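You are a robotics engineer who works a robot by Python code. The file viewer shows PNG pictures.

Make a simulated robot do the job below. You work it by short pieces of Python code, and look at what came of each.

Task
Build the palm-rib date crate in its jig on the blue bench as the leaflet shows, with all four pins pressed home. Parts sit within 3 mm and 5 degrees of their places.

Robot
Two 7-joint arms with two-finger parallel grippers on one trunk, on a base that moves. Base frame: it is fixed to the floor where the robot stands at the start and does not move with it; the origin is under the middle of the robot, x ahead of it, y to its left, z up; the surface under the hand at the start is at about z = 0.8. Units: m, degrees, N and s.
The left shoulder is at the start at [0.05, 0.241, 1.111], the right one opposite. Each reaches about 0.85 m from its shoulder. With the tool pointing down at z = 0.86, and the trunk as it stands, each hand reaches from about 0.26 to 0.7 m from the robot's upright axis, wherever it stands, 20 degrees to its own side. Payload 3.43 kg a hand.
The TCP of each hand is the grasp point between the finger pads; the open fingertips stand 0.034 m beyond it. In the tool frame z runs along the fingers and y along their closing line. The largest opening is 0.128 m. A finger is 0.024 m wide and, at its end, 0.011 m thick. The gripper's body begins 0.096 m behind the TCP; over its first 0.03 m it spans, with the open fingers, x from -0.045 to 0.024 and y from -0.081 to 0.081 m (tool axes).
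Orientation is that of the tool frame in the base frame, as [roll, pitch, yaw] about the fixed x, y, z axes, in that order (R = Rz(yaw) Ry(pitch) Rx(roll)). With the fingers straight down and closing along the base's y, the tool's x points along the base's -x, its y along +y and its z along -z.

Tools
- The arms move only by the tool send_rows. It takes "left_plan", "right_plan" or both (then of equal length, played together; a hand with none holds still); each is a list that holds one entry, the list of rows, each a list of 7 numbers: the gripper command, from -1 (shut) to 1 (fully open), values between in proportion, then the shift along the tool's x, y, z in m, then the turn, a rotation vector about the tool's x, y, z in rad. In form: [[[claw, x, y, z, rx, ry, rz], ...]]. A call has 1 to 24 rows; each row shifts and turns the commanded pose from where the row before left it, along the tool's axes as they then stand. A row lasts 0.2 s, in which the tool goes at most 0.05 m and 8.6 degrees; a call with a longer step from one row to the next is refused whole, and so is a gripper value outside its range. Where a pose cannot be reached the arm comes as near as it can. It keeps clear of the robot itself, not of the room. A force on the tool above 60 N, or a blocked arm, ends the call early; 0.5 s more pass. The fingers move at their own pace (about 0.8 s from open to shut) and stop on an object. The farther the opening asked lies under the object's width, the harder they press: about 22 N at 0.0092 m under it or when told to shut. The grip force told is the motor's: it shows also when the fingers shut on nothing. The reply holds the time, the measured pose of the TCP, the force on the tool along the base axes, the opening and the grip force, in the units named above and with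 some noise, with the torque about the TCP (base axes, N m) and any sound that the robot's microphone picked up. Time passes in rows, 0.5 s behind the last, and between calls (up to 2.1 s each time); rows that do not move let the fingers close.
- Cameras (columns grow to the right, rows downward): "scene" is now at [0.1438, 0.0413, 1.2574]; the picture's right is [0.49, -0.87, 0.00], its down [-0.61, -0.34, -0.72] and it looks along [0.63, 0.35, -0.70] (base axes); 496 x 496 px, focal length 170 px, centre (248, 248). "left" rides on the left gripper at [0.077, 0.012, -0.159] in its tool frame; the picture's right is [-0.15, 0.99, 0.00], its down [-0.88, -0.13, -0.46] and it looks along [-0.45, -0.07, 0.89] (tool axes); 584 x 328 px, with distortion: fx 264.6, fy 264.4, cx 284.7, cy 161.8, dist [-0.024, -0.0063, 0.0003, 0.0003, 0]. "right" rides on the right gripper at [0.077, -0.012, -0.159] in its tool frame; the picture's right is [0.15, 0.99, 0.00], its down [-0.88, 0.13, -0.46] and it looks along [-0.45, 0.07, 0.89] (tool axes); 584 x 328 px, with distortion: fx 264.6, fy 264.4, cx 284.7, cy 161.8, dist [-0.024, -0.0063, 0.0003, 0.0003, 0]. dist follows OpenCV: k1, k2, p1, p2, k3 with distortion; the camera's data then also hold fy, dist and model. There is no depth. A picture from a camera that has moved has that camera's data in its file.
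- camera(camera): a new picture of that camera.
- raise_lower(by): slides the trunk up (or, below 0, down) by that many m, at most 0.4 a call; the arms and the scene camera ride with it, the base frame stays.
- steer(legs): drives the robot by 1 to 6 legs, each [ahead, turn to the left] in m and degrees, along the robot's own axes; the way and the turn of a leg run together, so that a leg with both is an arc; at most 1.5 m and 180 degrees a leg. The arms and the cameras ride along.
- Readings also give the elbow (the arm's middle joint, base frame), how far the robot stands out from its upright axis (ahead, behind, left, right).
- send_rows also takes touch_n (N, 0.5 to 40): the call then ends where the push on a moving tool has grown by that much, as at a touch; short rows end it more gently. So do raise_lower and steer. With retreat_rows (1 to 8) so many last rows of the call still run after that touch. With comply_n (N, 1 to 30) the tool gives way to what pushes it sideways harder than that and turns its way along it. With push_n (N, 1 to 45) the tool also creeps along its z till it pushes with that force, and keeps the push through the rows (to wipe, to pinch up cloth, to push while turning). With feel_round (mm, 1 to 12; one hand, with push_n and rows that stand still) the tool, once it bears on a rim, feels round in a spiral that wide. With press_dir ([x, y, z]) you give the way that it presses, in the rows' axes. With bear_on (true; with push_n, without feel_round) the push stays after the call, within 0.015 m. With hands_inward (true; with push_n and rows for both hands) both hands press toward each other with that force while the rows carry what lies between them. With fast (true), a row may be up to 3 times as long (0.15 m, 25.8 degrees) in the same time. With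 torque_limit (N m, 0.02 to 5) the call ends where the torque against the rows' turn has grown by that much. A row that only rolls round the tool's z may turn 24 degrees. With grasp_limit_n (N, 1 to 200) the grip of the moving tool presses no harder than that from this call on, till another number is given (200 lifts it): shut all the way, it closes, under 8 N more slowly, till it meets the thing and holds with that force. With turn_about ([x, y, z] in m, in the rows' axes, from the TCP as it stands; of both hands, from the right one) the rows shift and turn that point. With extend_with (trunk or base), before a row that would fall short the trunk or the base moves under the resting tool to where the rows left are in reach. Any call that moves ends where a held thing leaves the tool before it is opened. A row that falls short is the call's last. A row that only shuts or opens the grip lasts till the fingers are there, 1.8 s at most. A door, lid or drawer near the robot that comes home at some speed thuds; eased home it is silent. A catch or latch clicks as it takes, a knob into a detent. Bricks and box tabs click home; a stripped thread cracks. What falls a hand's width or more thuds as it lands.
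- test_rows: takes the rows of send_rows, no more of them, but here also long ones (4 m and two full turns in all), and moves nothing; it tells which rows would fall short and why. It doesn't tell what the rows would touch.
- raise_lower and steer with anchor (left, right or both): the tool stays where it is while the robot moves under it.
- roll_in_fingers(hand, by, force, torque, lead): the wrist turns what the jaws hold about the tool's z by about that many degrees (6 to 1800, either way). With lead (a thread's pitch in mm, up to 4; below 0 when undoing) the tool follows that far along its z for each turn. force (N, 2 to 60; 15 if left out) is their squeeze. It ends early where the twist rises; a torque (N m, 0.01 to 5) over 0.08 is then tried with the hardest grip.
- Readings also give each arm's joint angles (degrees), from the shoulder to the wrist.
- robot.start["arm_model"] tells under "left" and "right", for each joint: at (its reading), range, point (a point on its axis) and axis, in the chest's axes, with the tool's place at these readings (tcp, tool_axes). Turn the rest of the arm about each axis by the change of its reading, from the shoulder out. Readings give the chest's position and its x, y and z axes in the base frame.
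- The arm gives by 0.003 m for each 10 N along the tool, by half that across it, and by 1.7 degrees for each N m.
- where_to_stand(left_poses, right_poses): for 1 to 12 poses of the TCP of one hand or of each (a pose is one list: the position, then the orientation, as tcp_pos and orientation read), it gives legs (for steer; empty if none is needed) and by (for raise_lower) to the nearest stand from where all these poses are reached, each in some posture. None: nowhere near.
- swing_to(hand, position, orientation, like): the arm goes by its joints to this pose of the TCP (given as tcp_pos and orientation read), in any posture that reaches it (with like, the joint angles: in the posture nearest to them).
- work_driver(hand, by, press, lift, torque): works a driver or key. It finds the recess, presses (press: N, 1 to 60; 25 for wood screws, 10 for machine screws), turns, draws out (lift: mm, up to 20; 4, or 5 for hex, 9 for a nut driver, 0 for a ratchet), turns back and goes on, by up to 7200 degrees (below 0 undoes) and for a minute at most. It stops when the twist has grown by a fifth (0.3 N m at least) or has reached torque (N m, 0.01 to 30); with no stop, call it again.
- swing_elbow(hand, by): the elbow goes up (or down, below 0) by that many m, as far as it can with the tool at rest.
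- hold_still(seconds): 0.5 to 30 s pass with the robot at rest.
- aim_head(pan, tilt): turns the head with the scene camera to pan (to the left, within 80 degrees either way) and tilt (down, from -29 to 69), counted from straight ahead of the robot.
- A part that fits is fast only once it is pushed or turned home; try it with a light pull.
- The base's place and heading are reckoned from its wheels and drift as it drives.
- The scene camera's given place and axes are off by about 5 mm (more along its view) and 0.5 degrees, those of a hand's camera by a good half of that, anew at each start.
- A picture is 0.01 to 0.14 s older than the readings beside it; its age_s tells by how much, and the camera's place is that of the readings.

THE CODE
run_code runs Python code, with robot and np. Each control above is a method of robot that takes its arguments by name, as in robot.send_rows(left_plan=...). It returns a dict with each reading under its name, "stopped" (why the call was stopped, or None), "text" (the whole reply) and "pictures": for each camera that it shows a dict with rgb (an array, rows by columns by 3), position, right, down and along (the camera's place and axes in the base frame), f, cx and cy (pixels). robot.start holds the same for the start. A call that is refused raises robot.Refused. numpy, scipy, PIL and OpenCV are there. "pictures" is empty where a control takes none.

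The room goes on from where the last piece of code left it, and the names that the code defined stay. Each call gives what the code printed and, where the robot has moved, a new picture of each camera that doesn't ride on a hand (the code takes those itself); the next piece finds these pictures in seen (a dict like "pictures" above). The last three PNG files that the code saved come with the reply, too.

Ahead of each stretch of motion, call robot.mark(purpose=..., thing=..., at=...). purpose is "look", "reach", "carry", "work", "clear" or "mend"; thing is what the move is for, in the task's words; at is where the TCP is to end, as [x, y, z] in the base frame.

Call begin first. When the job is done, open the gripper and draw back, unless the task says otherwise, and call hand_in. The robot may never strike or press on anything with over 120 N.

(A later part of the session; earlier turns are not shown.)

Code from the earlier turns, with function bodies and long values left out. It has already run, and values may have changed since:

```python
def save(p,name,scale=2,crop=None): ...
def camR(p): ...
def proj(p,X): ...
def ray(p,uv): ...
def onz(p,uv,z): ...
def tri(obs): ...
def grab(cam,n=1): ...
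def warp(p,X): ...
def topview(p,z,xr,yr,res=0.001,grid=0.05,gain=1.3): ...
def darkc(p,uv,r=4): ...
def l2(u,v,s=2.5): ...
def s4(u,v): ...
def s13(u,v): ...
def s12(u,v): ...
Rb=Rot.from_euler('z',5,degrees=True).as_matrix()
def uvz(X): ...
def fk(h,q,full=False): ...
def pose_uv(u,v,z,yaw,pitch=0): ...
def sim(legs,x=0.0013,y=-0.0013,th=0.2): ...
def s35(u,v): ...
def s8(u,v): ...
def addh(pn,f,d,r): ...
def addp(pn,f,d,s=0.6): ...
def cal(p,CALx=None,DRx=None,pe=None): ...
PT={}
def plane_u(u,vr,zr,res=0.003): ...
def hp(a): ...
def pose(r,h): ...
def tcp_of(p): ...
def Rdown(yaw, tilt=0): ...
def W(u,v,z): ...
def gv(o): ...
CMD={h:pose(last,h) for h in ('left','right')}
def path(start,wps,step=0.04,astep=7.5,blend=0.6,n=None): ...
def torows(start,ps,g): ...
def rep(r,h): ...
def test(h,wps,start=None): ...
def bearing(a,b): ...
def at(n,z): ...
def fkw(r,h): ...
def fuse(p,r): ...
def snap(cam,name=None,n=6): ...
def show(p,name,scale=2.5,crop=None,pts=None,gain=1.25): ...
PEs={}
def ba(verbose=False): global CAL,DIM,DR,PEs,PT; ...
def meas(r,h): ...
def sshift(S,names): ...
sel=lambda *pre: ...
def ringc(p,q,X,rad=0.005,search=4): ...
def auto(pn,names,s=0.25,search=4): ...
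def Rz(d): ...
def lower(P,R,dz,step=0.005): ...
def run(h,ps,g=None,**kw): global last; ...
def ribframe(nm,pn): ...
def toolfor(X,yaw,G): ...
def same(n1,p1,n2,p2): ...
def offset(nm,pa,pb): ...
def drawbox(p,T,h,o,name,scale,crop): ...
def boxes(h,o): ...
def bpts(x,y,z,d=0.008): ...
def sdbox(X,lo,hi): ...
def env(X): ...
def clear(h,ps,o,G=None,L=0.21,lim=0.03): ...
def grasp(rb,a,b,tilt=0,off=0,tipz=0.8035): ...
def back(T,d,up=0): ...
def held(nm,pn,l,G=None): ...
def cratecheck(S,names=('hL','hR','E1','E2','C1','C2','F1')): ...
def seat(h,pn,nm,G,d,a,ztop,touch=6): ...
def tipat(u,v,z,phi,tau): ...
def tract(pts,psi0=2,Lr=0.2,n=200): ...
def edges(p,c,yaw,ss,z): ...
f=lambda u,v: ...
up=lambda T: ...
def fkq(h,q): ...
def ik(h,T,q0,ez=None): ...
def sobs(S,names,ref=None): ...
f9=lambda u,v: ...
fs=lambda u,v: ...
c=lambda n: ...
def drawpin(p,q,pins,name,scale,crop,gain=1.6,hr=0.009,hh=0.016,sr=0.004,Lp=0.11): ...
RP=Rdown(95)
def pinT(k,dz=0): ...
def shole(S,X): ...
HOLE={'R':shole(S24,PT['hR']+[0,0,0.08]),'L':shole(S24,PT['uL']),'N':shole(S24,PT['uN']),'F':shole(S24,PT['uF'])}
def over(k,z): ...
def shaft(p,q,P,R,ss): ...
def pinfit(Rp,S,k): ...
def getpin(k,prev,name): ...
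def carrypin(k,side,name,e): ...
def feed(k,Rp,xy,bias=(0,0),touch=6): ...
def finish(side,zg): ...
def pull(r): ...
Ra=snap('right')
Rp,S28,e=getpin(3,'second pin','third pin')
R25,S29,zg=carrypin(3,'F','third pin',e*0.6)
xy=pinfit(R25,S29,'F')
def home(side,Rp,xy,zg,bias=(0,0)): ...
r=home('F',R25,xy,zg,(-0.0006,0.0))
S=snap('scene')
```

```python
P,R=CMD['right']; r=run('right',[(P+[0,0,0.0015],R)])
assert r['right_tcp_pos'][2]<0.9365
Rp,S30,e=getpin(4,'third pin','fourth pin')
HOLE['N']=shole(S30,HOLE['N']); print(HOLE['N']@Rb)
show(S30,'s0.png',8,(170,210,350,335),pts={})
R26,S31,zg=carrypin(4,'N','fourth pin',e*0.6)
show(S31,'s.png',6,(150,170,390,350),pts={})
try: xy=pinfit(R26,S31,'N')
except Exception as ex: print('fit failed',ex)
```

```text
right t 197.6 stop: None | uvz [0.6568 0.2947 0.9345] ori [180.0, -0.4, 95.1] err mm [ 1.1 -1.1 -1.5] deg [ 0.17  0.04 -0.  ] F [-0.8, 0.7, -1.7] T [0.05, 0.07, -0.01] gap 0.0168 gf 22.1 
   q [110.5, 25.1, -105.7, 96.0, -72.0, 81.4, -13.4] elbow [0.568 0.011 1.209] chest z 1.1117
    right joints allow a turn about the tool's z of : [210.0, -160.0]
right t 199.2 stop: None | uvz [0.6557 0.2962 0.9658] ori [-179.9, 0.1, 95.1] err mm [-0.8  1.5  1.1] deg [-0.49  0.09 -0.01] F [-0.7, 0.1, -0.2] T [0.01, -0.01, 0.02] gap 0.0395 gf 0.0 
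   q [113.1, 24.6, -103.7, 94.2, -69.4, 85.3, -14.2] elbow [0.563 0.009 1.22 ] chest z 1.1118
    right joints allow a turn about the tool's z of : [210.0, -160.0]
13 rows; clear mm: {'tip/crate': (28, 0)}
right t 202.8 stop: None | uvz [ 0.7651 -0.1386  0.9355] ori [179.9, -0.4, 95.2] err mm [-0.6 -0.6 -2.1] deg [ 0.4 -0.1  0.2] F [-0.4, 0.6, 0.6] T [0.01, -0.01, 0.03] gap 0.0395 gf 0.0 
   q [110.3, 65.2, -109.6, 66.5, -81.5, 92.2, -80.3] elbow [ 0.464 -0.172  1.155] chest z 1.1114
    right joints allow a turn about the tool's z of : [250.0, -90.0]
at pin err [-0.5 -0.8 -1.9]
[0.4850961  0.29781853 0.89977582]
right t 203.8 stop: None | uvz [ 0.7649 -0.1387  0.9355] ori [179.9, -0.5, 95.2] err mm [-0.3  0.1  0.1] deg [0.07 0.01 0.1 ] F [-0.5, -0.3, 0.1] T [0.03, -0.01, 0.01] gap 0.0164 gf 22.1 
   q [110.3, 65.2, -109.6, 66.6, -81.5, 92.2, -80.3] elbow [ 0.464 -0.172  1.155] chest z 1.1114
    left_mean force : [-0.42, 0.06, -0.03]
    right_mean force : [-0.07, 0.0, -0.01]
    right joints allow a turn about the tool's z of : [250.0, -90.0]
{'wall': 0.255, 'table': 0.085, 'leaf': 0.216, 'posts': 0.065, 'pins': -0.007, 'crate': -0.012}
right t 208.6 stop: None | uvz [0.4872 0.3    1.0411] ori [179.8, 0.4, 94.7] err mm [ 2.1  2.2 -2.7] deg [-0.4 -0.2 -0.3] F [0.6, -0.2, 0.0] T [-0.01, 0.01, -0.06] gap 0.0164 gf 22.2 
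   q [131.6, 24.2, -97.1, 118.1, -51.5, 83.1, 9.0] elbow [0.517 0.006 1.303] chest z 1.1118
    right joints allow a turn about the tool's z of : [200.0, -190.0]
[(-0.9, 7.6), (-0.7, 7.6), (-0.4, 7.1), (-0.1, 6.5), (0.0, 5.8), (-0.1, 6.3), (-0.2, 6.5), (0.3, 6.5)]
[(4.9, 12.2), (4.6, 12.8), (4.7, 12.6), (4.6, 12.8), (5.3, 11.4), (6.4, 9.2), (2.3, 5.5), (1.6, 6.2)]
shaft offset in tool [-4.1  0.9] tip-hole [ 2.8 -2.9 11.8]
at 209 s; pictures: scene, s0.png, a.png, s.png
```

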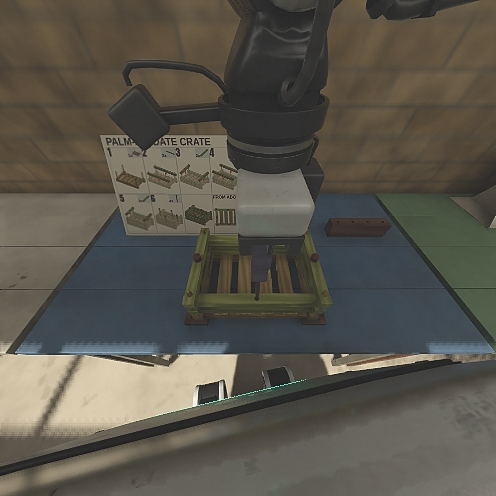

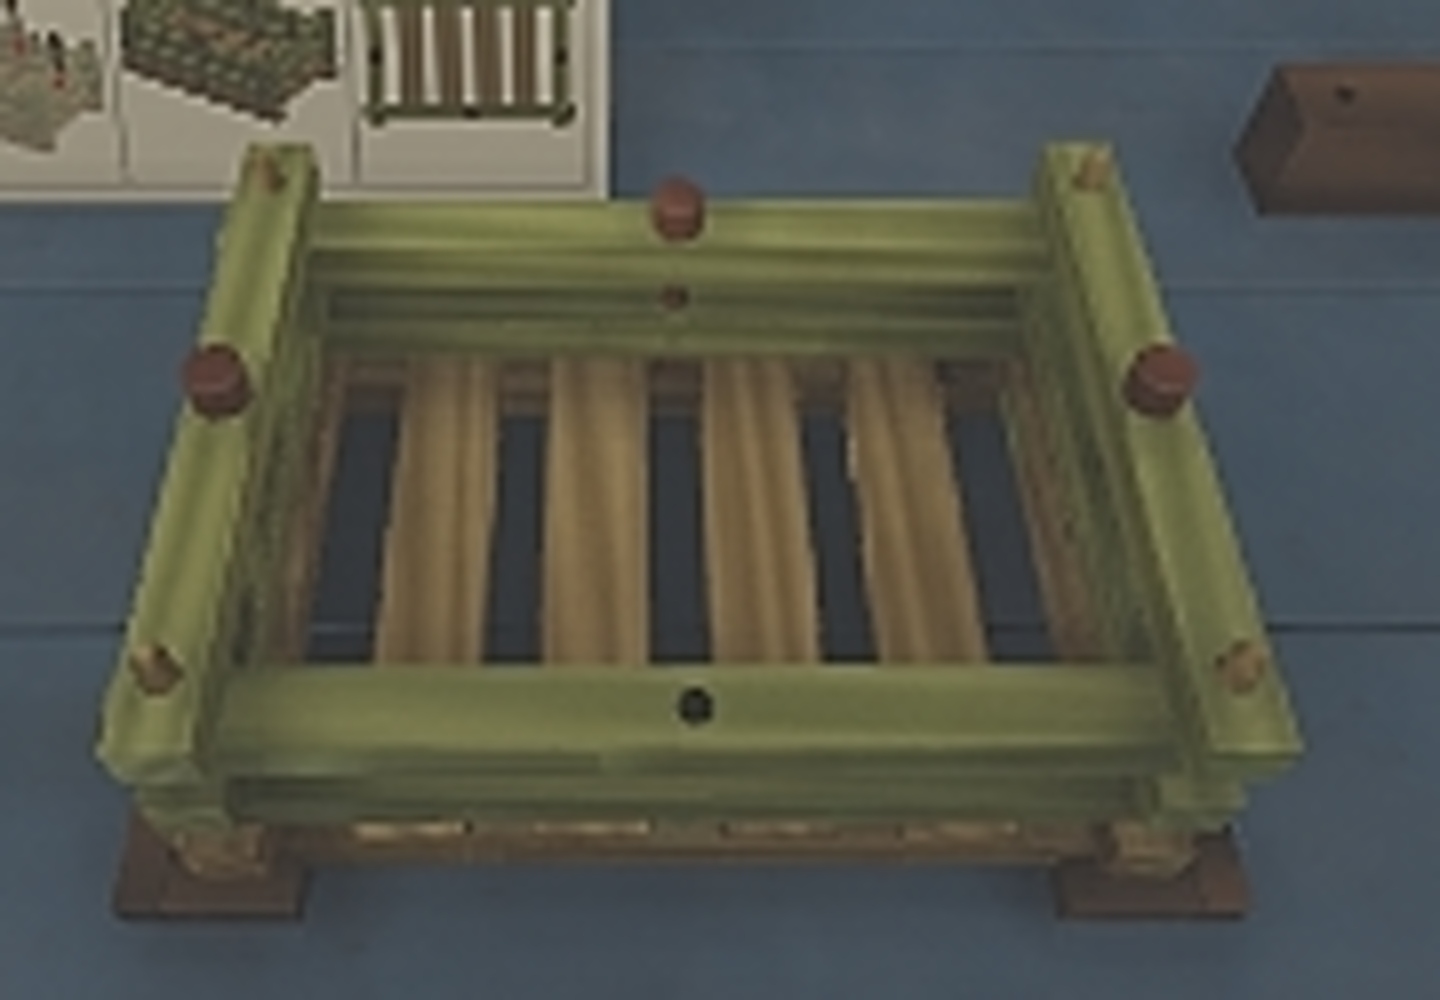

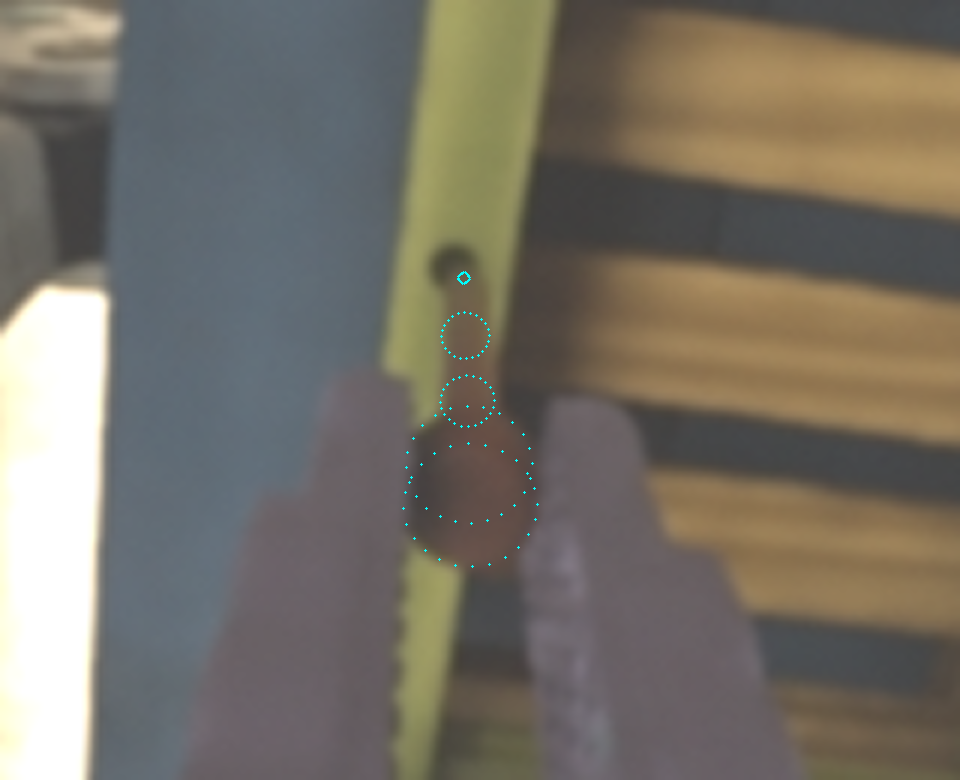

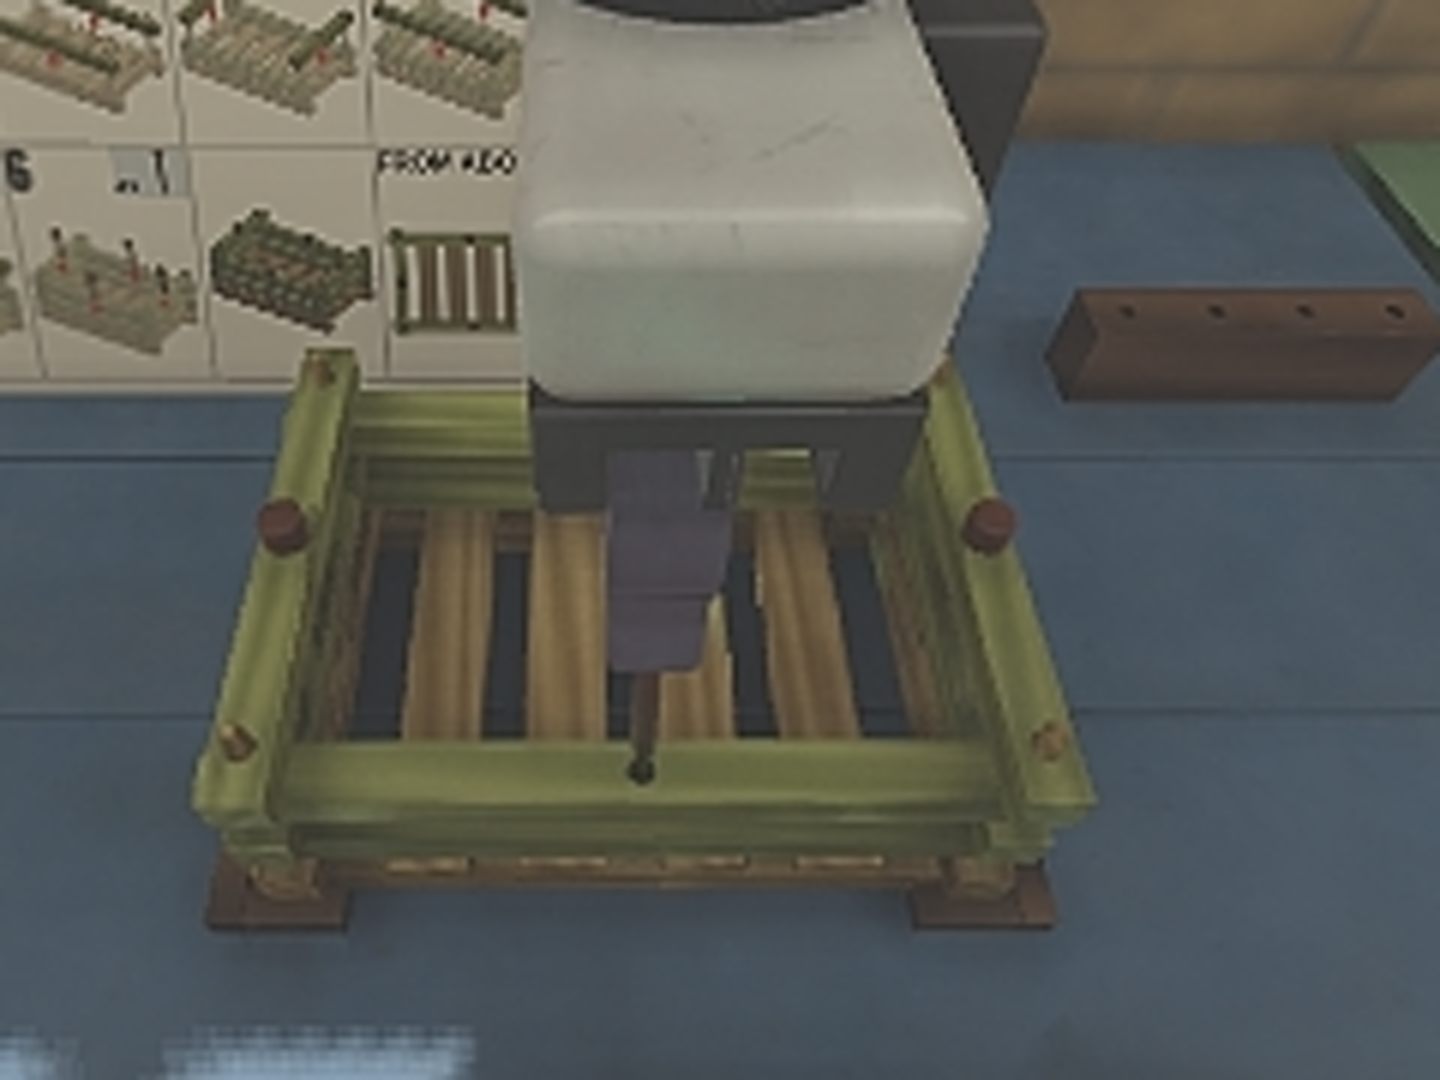

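```python
P,R=R26['tcp']; qs=cal(S31,pe=PEs['S2']); f6=lambda u,v:np.array([150+(u+.5)/6-.5,170+(v+.5)/6-.5]); xs=[]
for uv in ((642.5,745),(646.5,682)):
    d=ray(qs,f6(*uv)); t=((P-qs['position'])@R[:,1])/(d@R[:,1]); X=R.T@(qs['position']+t*d-P); print(np.round(X*1e3,1)); xs.append(X[0])
xy=np.array([np.mean(xs),0.0002]); assert abs(xy[0])<0.002
print('hole by hand cam',(onz(cal(R26),np.array([210+454.5/6-.5,60+268/6-.5]),HOLE['N'][2])-HOLE['N'])@Rb*1e3)
robot.mark(purpose='work',thing='fourth pin',at=list(over('N',0.935)[0]))
r=home('N',R26,xy,zg,(0.0,-0.0002))
S=snap('scene'); show(S,'s.png',6,(150,170,390,350),pts={})
```

```text
[ -0.9   0.  124.6]
[-0.6  0.  78.6]
hole by hand cam [0.26507901 0.39768709 0.        ]
right t 213.4 stop: None | uvz [0.4845 0.2989 0.937 ] ori [179.6, 0.0, 95.0] err mm [-0.4  0.5  1.7] deg [ 0.  -0.4 -0. ] F [0.6, -2.2, 8.1] T [-0.12, -0.1, -0.02] gap 0.0167 gf 21.5 
   q [123.4, 21.9, -106.8, 126.9, -66.4, 70.1, 15.9] elbow [0.545 0.018 1.269] chest z 1.1112
    right joints allow a turn about the tool's z of : [220.0, -190.0]
to go mm 2.0
right t 214.5 stop: None | uvz [0.4852 0.2987 0.9334] ori [179.7, 0.0, 95.0] err mm [ 0.6 -0.2 -3.9] deg [ 0.01  0.09 -0.  ] F [1.7, -3.0, 22.1] T [-0.19, 0.05, 0.03] gap 0.0167 gf 22.1 
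   q [122.9, 21.8, -107.2, 126.9, -67.1, 69.8, 16.1] elbow [0.546 0.021 1.265] chest z 1.1114
    left_mean force : [0.21, -0.26, 0.2]
    right_mean force : [1.67, -2.24, 14.76]
    right joints allow a turn about the tool's z of : [220.0, -190.0]
    heard : snap
to go mm -1.5
right t 215.4 stop: None | uvz [0.4848 0.2986 0.9361] ori [179.9, -0.2, 95.1] err mm [-0.5 -0.  -8.8] deg [0.2  0.23 0.13] F [0.5, 0.2, -6.5] T [0.04, 0.0, 0.01] gap 0.0167 gf 21.7 
   q [123.0, 22.1, -106.8, 127.1, -66.7, 69.9, 16.0] elbow [0.545 0.019 1.267] chest z 1.1109
    right joints allow a turn about the tool's z of : [220.0, -190.0]
at 215 s; pictures: scene, r.png, s.png
```

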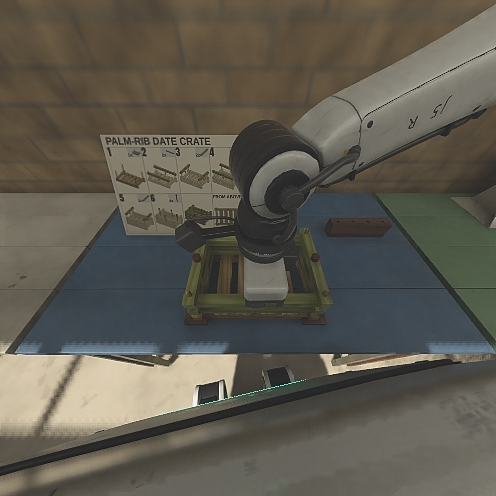

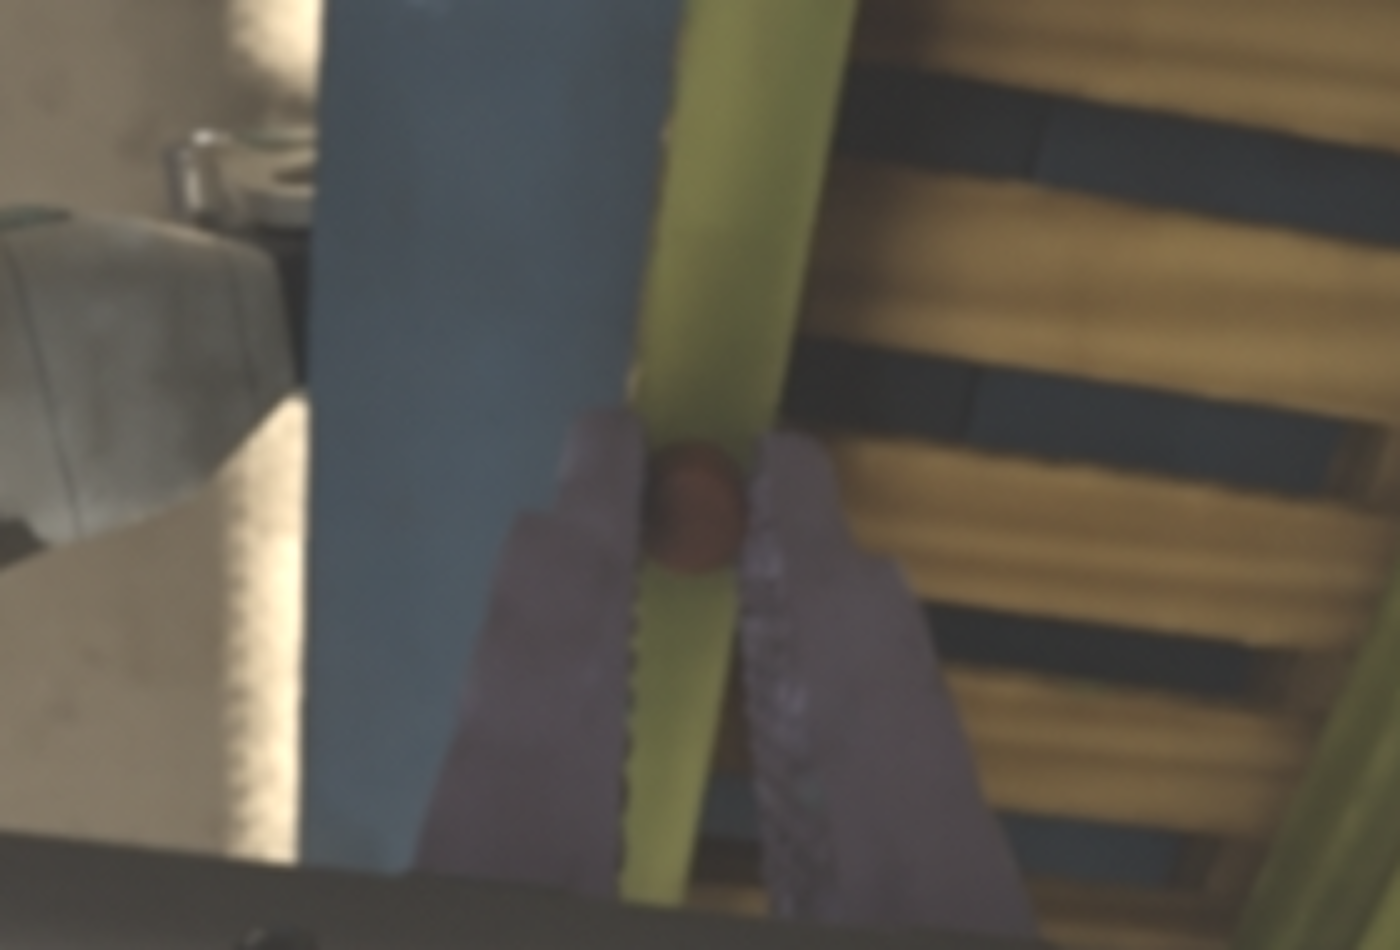

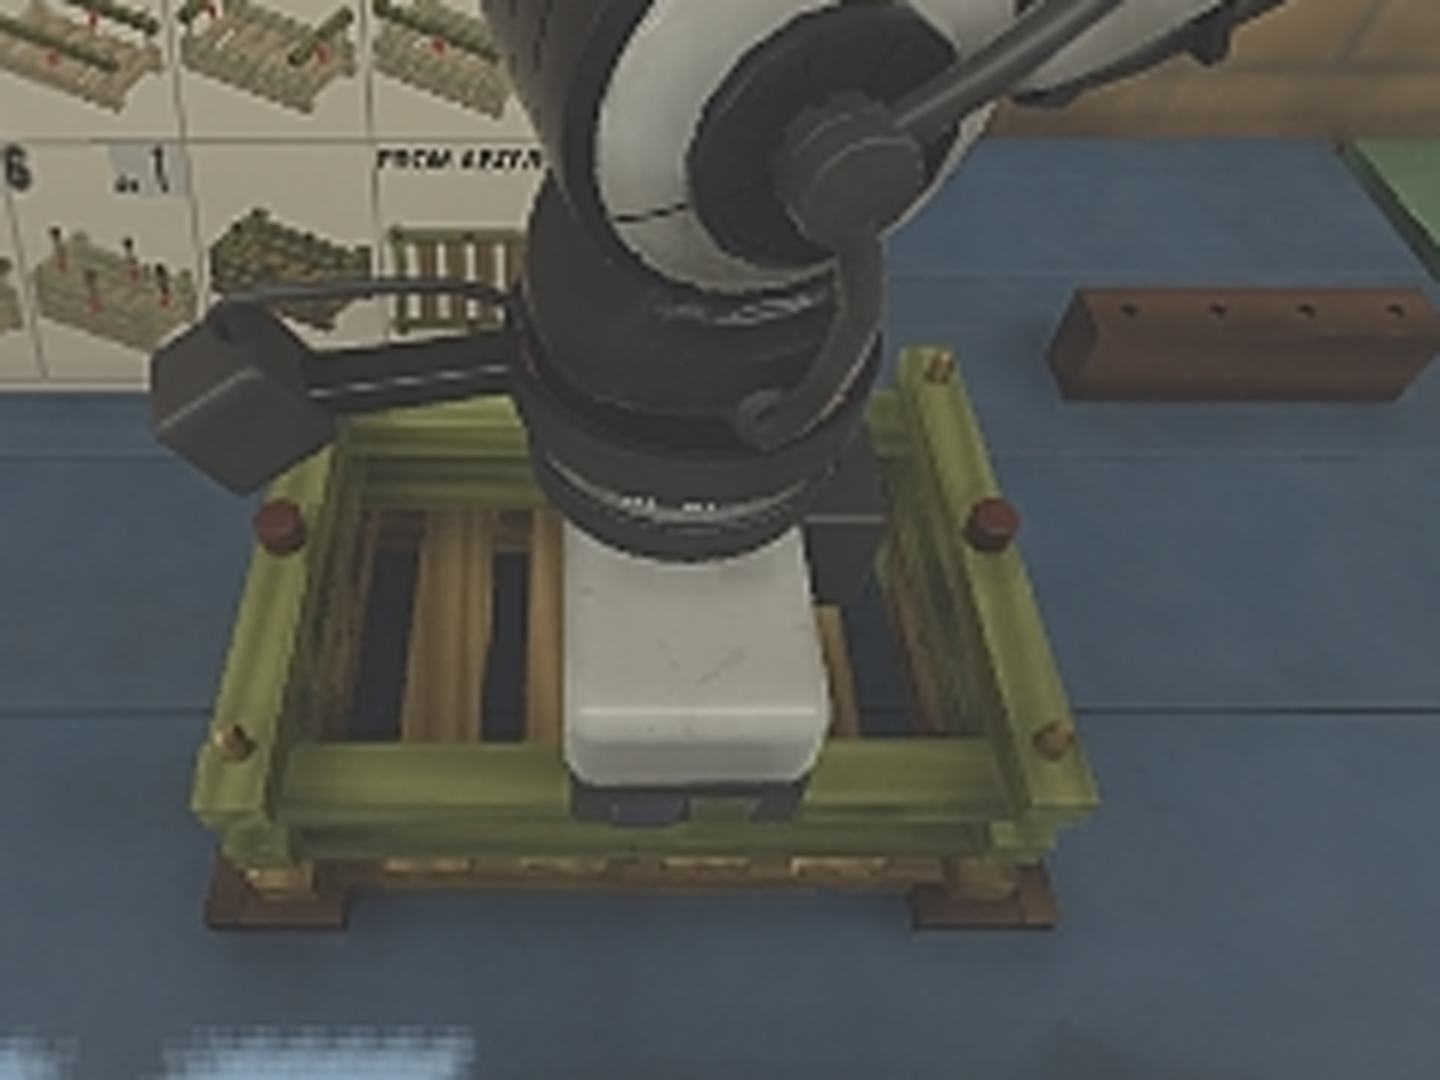

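```python
P,R=CMD['right']; TE_=(W(0.58,0.0,1.03),RP)
robot.mark(purpose='clear',thing='fourth pin',at=list(TE_[0]))
P0=P+[0,0,-0.0042]
ps=[(P+[0,0,-0.0025],R),(P0,R),(P0,R)]+path((P0,R),[(P+[0,0,0.085],R),TE_],step=0.035,blend=0.5)
r=run('right',ps,[-1,-1]+[gv(0.045)]*4+[1]*(len(ps)-6))
SF=snap('scene',n=16); LF=snap('left',n=10); qs=cal(SF,pe=PEs['S2'])
show(SF,'s.png',8,(170,210,350,335),pts={k:PT[k] for k in ('pNL','pNR','pFL','pFR')})
show(LF,'l.png',8,(200,160,380,260),pts={})
# fit each head (cylinder) to the red area; its place on the rib is known from the holes
a=np.asarray(SF['rgb'],float); red=np.clip(((a[...,0]-a[...,1])/(a[...,0]+a[...,1]+10))/0.11,0,1)
ctr={'L':W(0.571,0.4323,0.9198),'R':W(0.569,0.1623,0.9198),'F':W(0.6554,0.2968,0.8998),'N':W(0.485,0.298,0.8998)}
t=np.linspace(0,2*np.pi,60)
for k,X in ctr.items():
    c=proj(qs,X+[0,0,0.007]); u0,v0=np.round(c).astype(int); U,V=np.meshgrid(np.arange(u0-7,u0+8),np.arange(v0-7,v0+8)); w=red[V,U]*(np.hypot(U-c[0],V-c[1])<(5.2 if k=='N' else 6.2)); w=np.where(w>0.25,w,0)
    m=np.array([(w*U).sum(),(w*V).sum()])/w.sum(); dz=proj(qs,X+[0,0,0.008])-c
    print(k,'px off',np.round(m-c,2),'= height off mm',round((m-c)@dz/(dz@dz),1))
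drawpin(SF,qs,[(X+[0,0,0.014],np.array([0,0,-1.])) for X in ctr.values()],'a.png',11,(190,225,325,310),hr=0.0085,hh=0.014)
```

```text
right t 219.5 stop: None | uvz [5.7960e-01 4.0000e-04 1.0303e+00] ori [-179.7, -0.3, 95.2] err mm [-0.4  0.4  0.3] deg [0.3 0.3 0.2] F [0.0, 1.0, 0.1] T [-0.01, 0.01, -0.01] gap 0.1279 gf 0.1 
   q [129.4, 78.9, -101.8, 118.7, -69.4, 109.7, -37.7] elbow [ 0.393 -0.208  1.159] chest z 1.111
    right joints allow a turn about the tool's z of : [210.0, -130.0]
L px off [-0.06  0.26] = height off mm -0.8
R px off [-0.08  0.2 ] = height off mm -0.7
F px off [-0.17  0.54] = height off mm -2.2
N px off [-0.01 -0.19] = height off mm 1.0
at 220 s; pictures: scene, s.png, l.png, a.png
```

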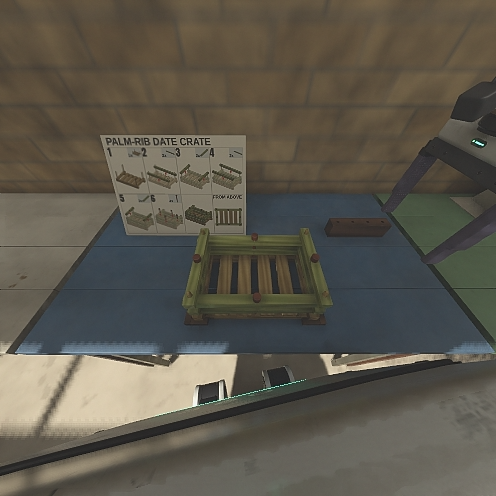

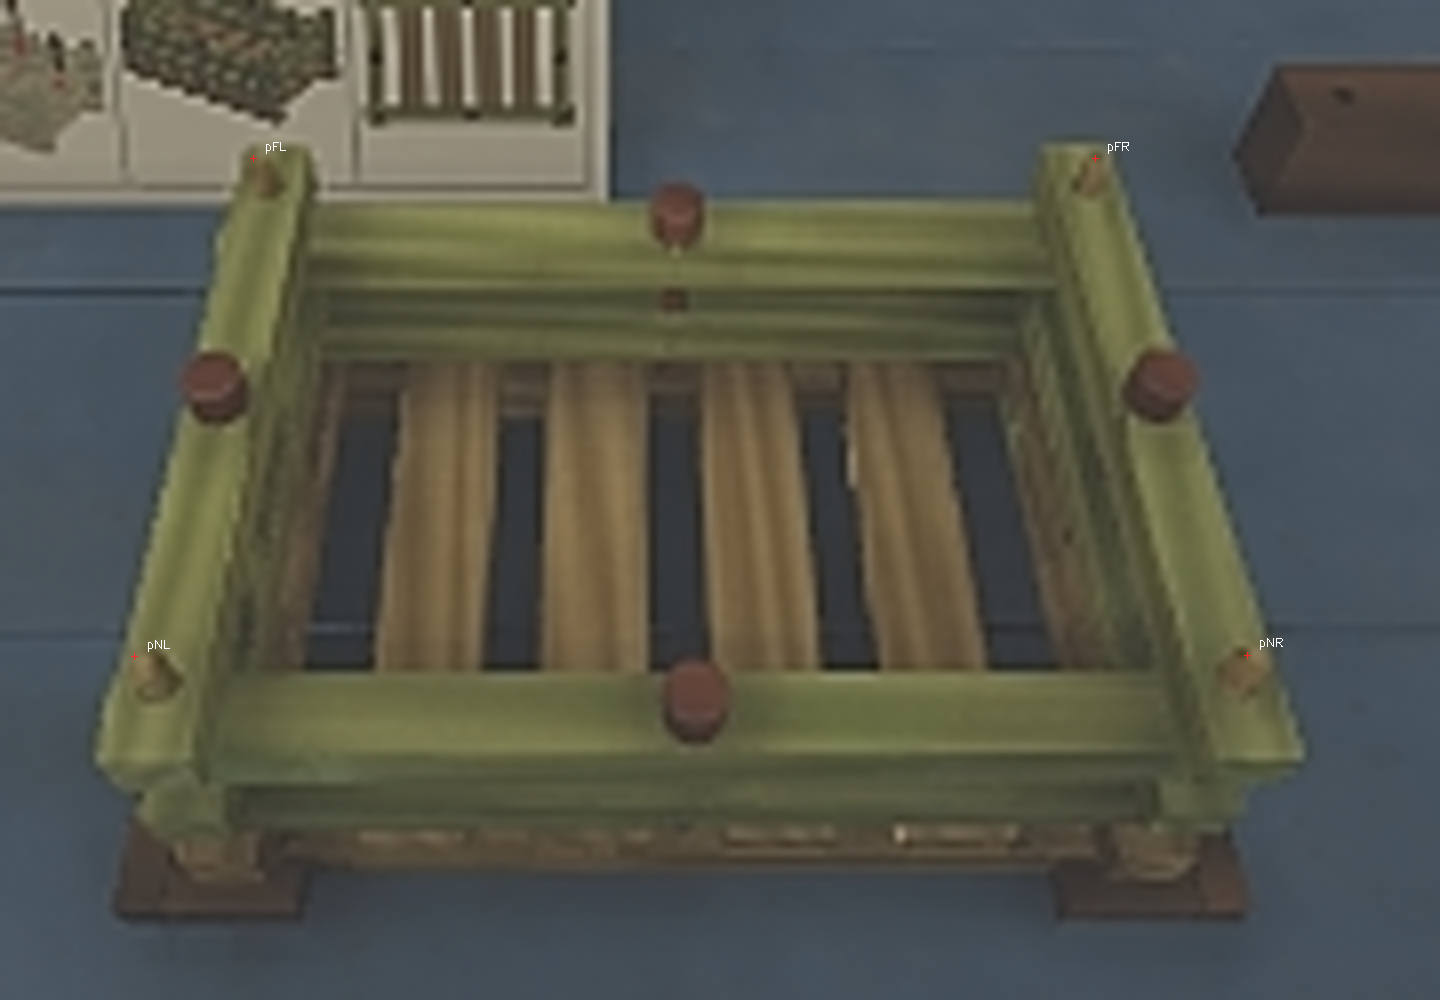

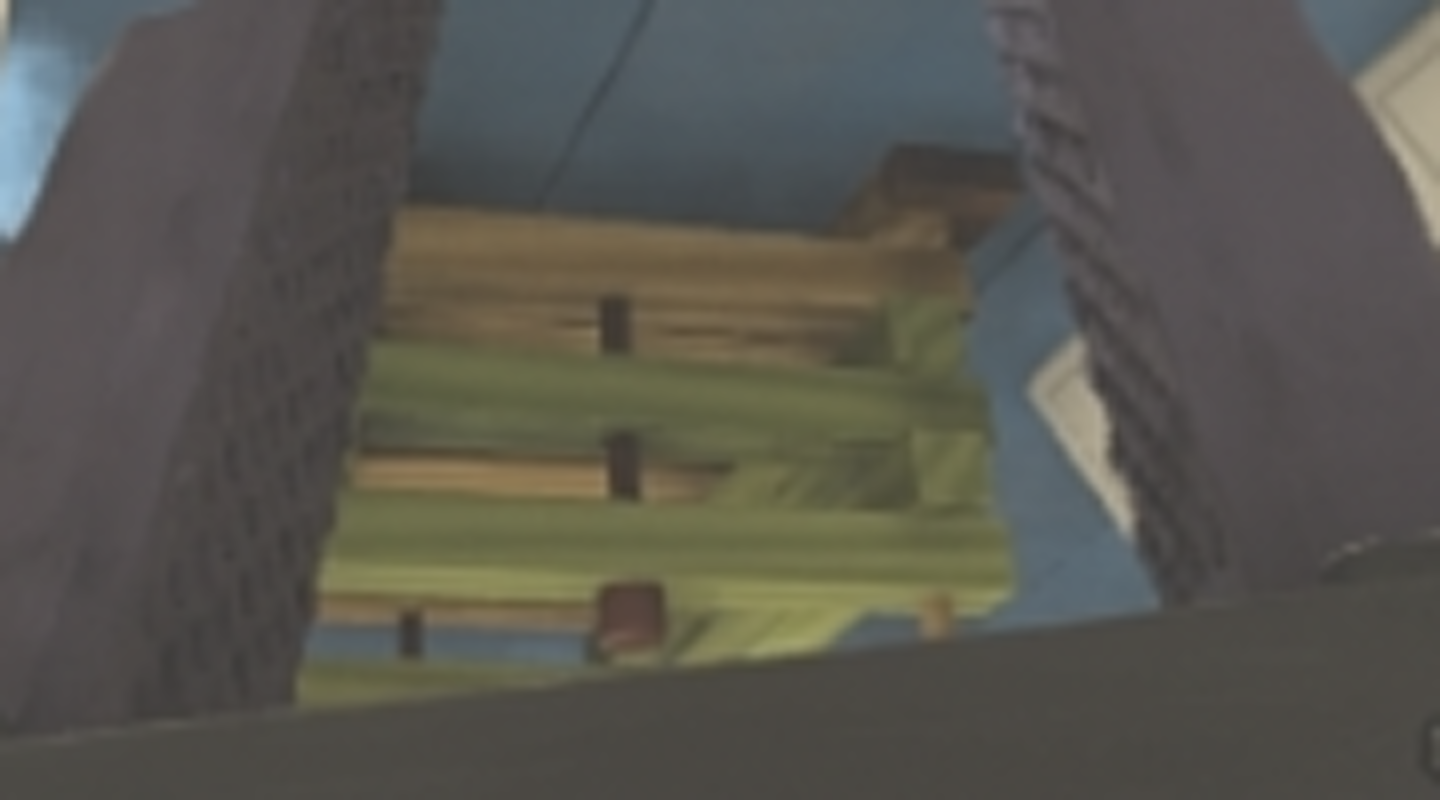

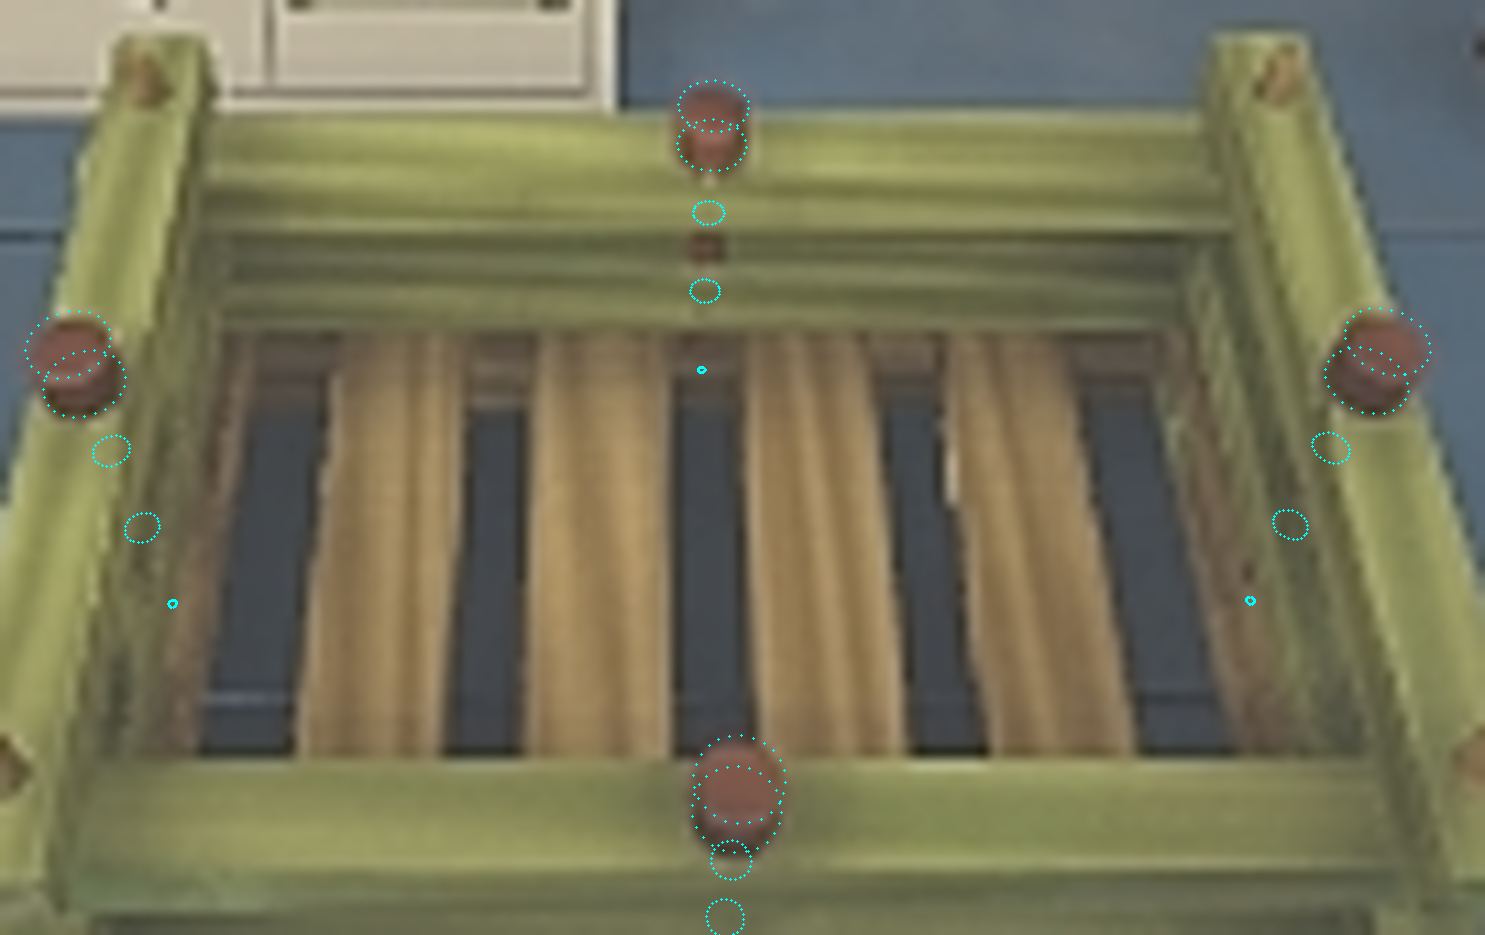

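Request:
hand_in()

```text
Handed in.
```

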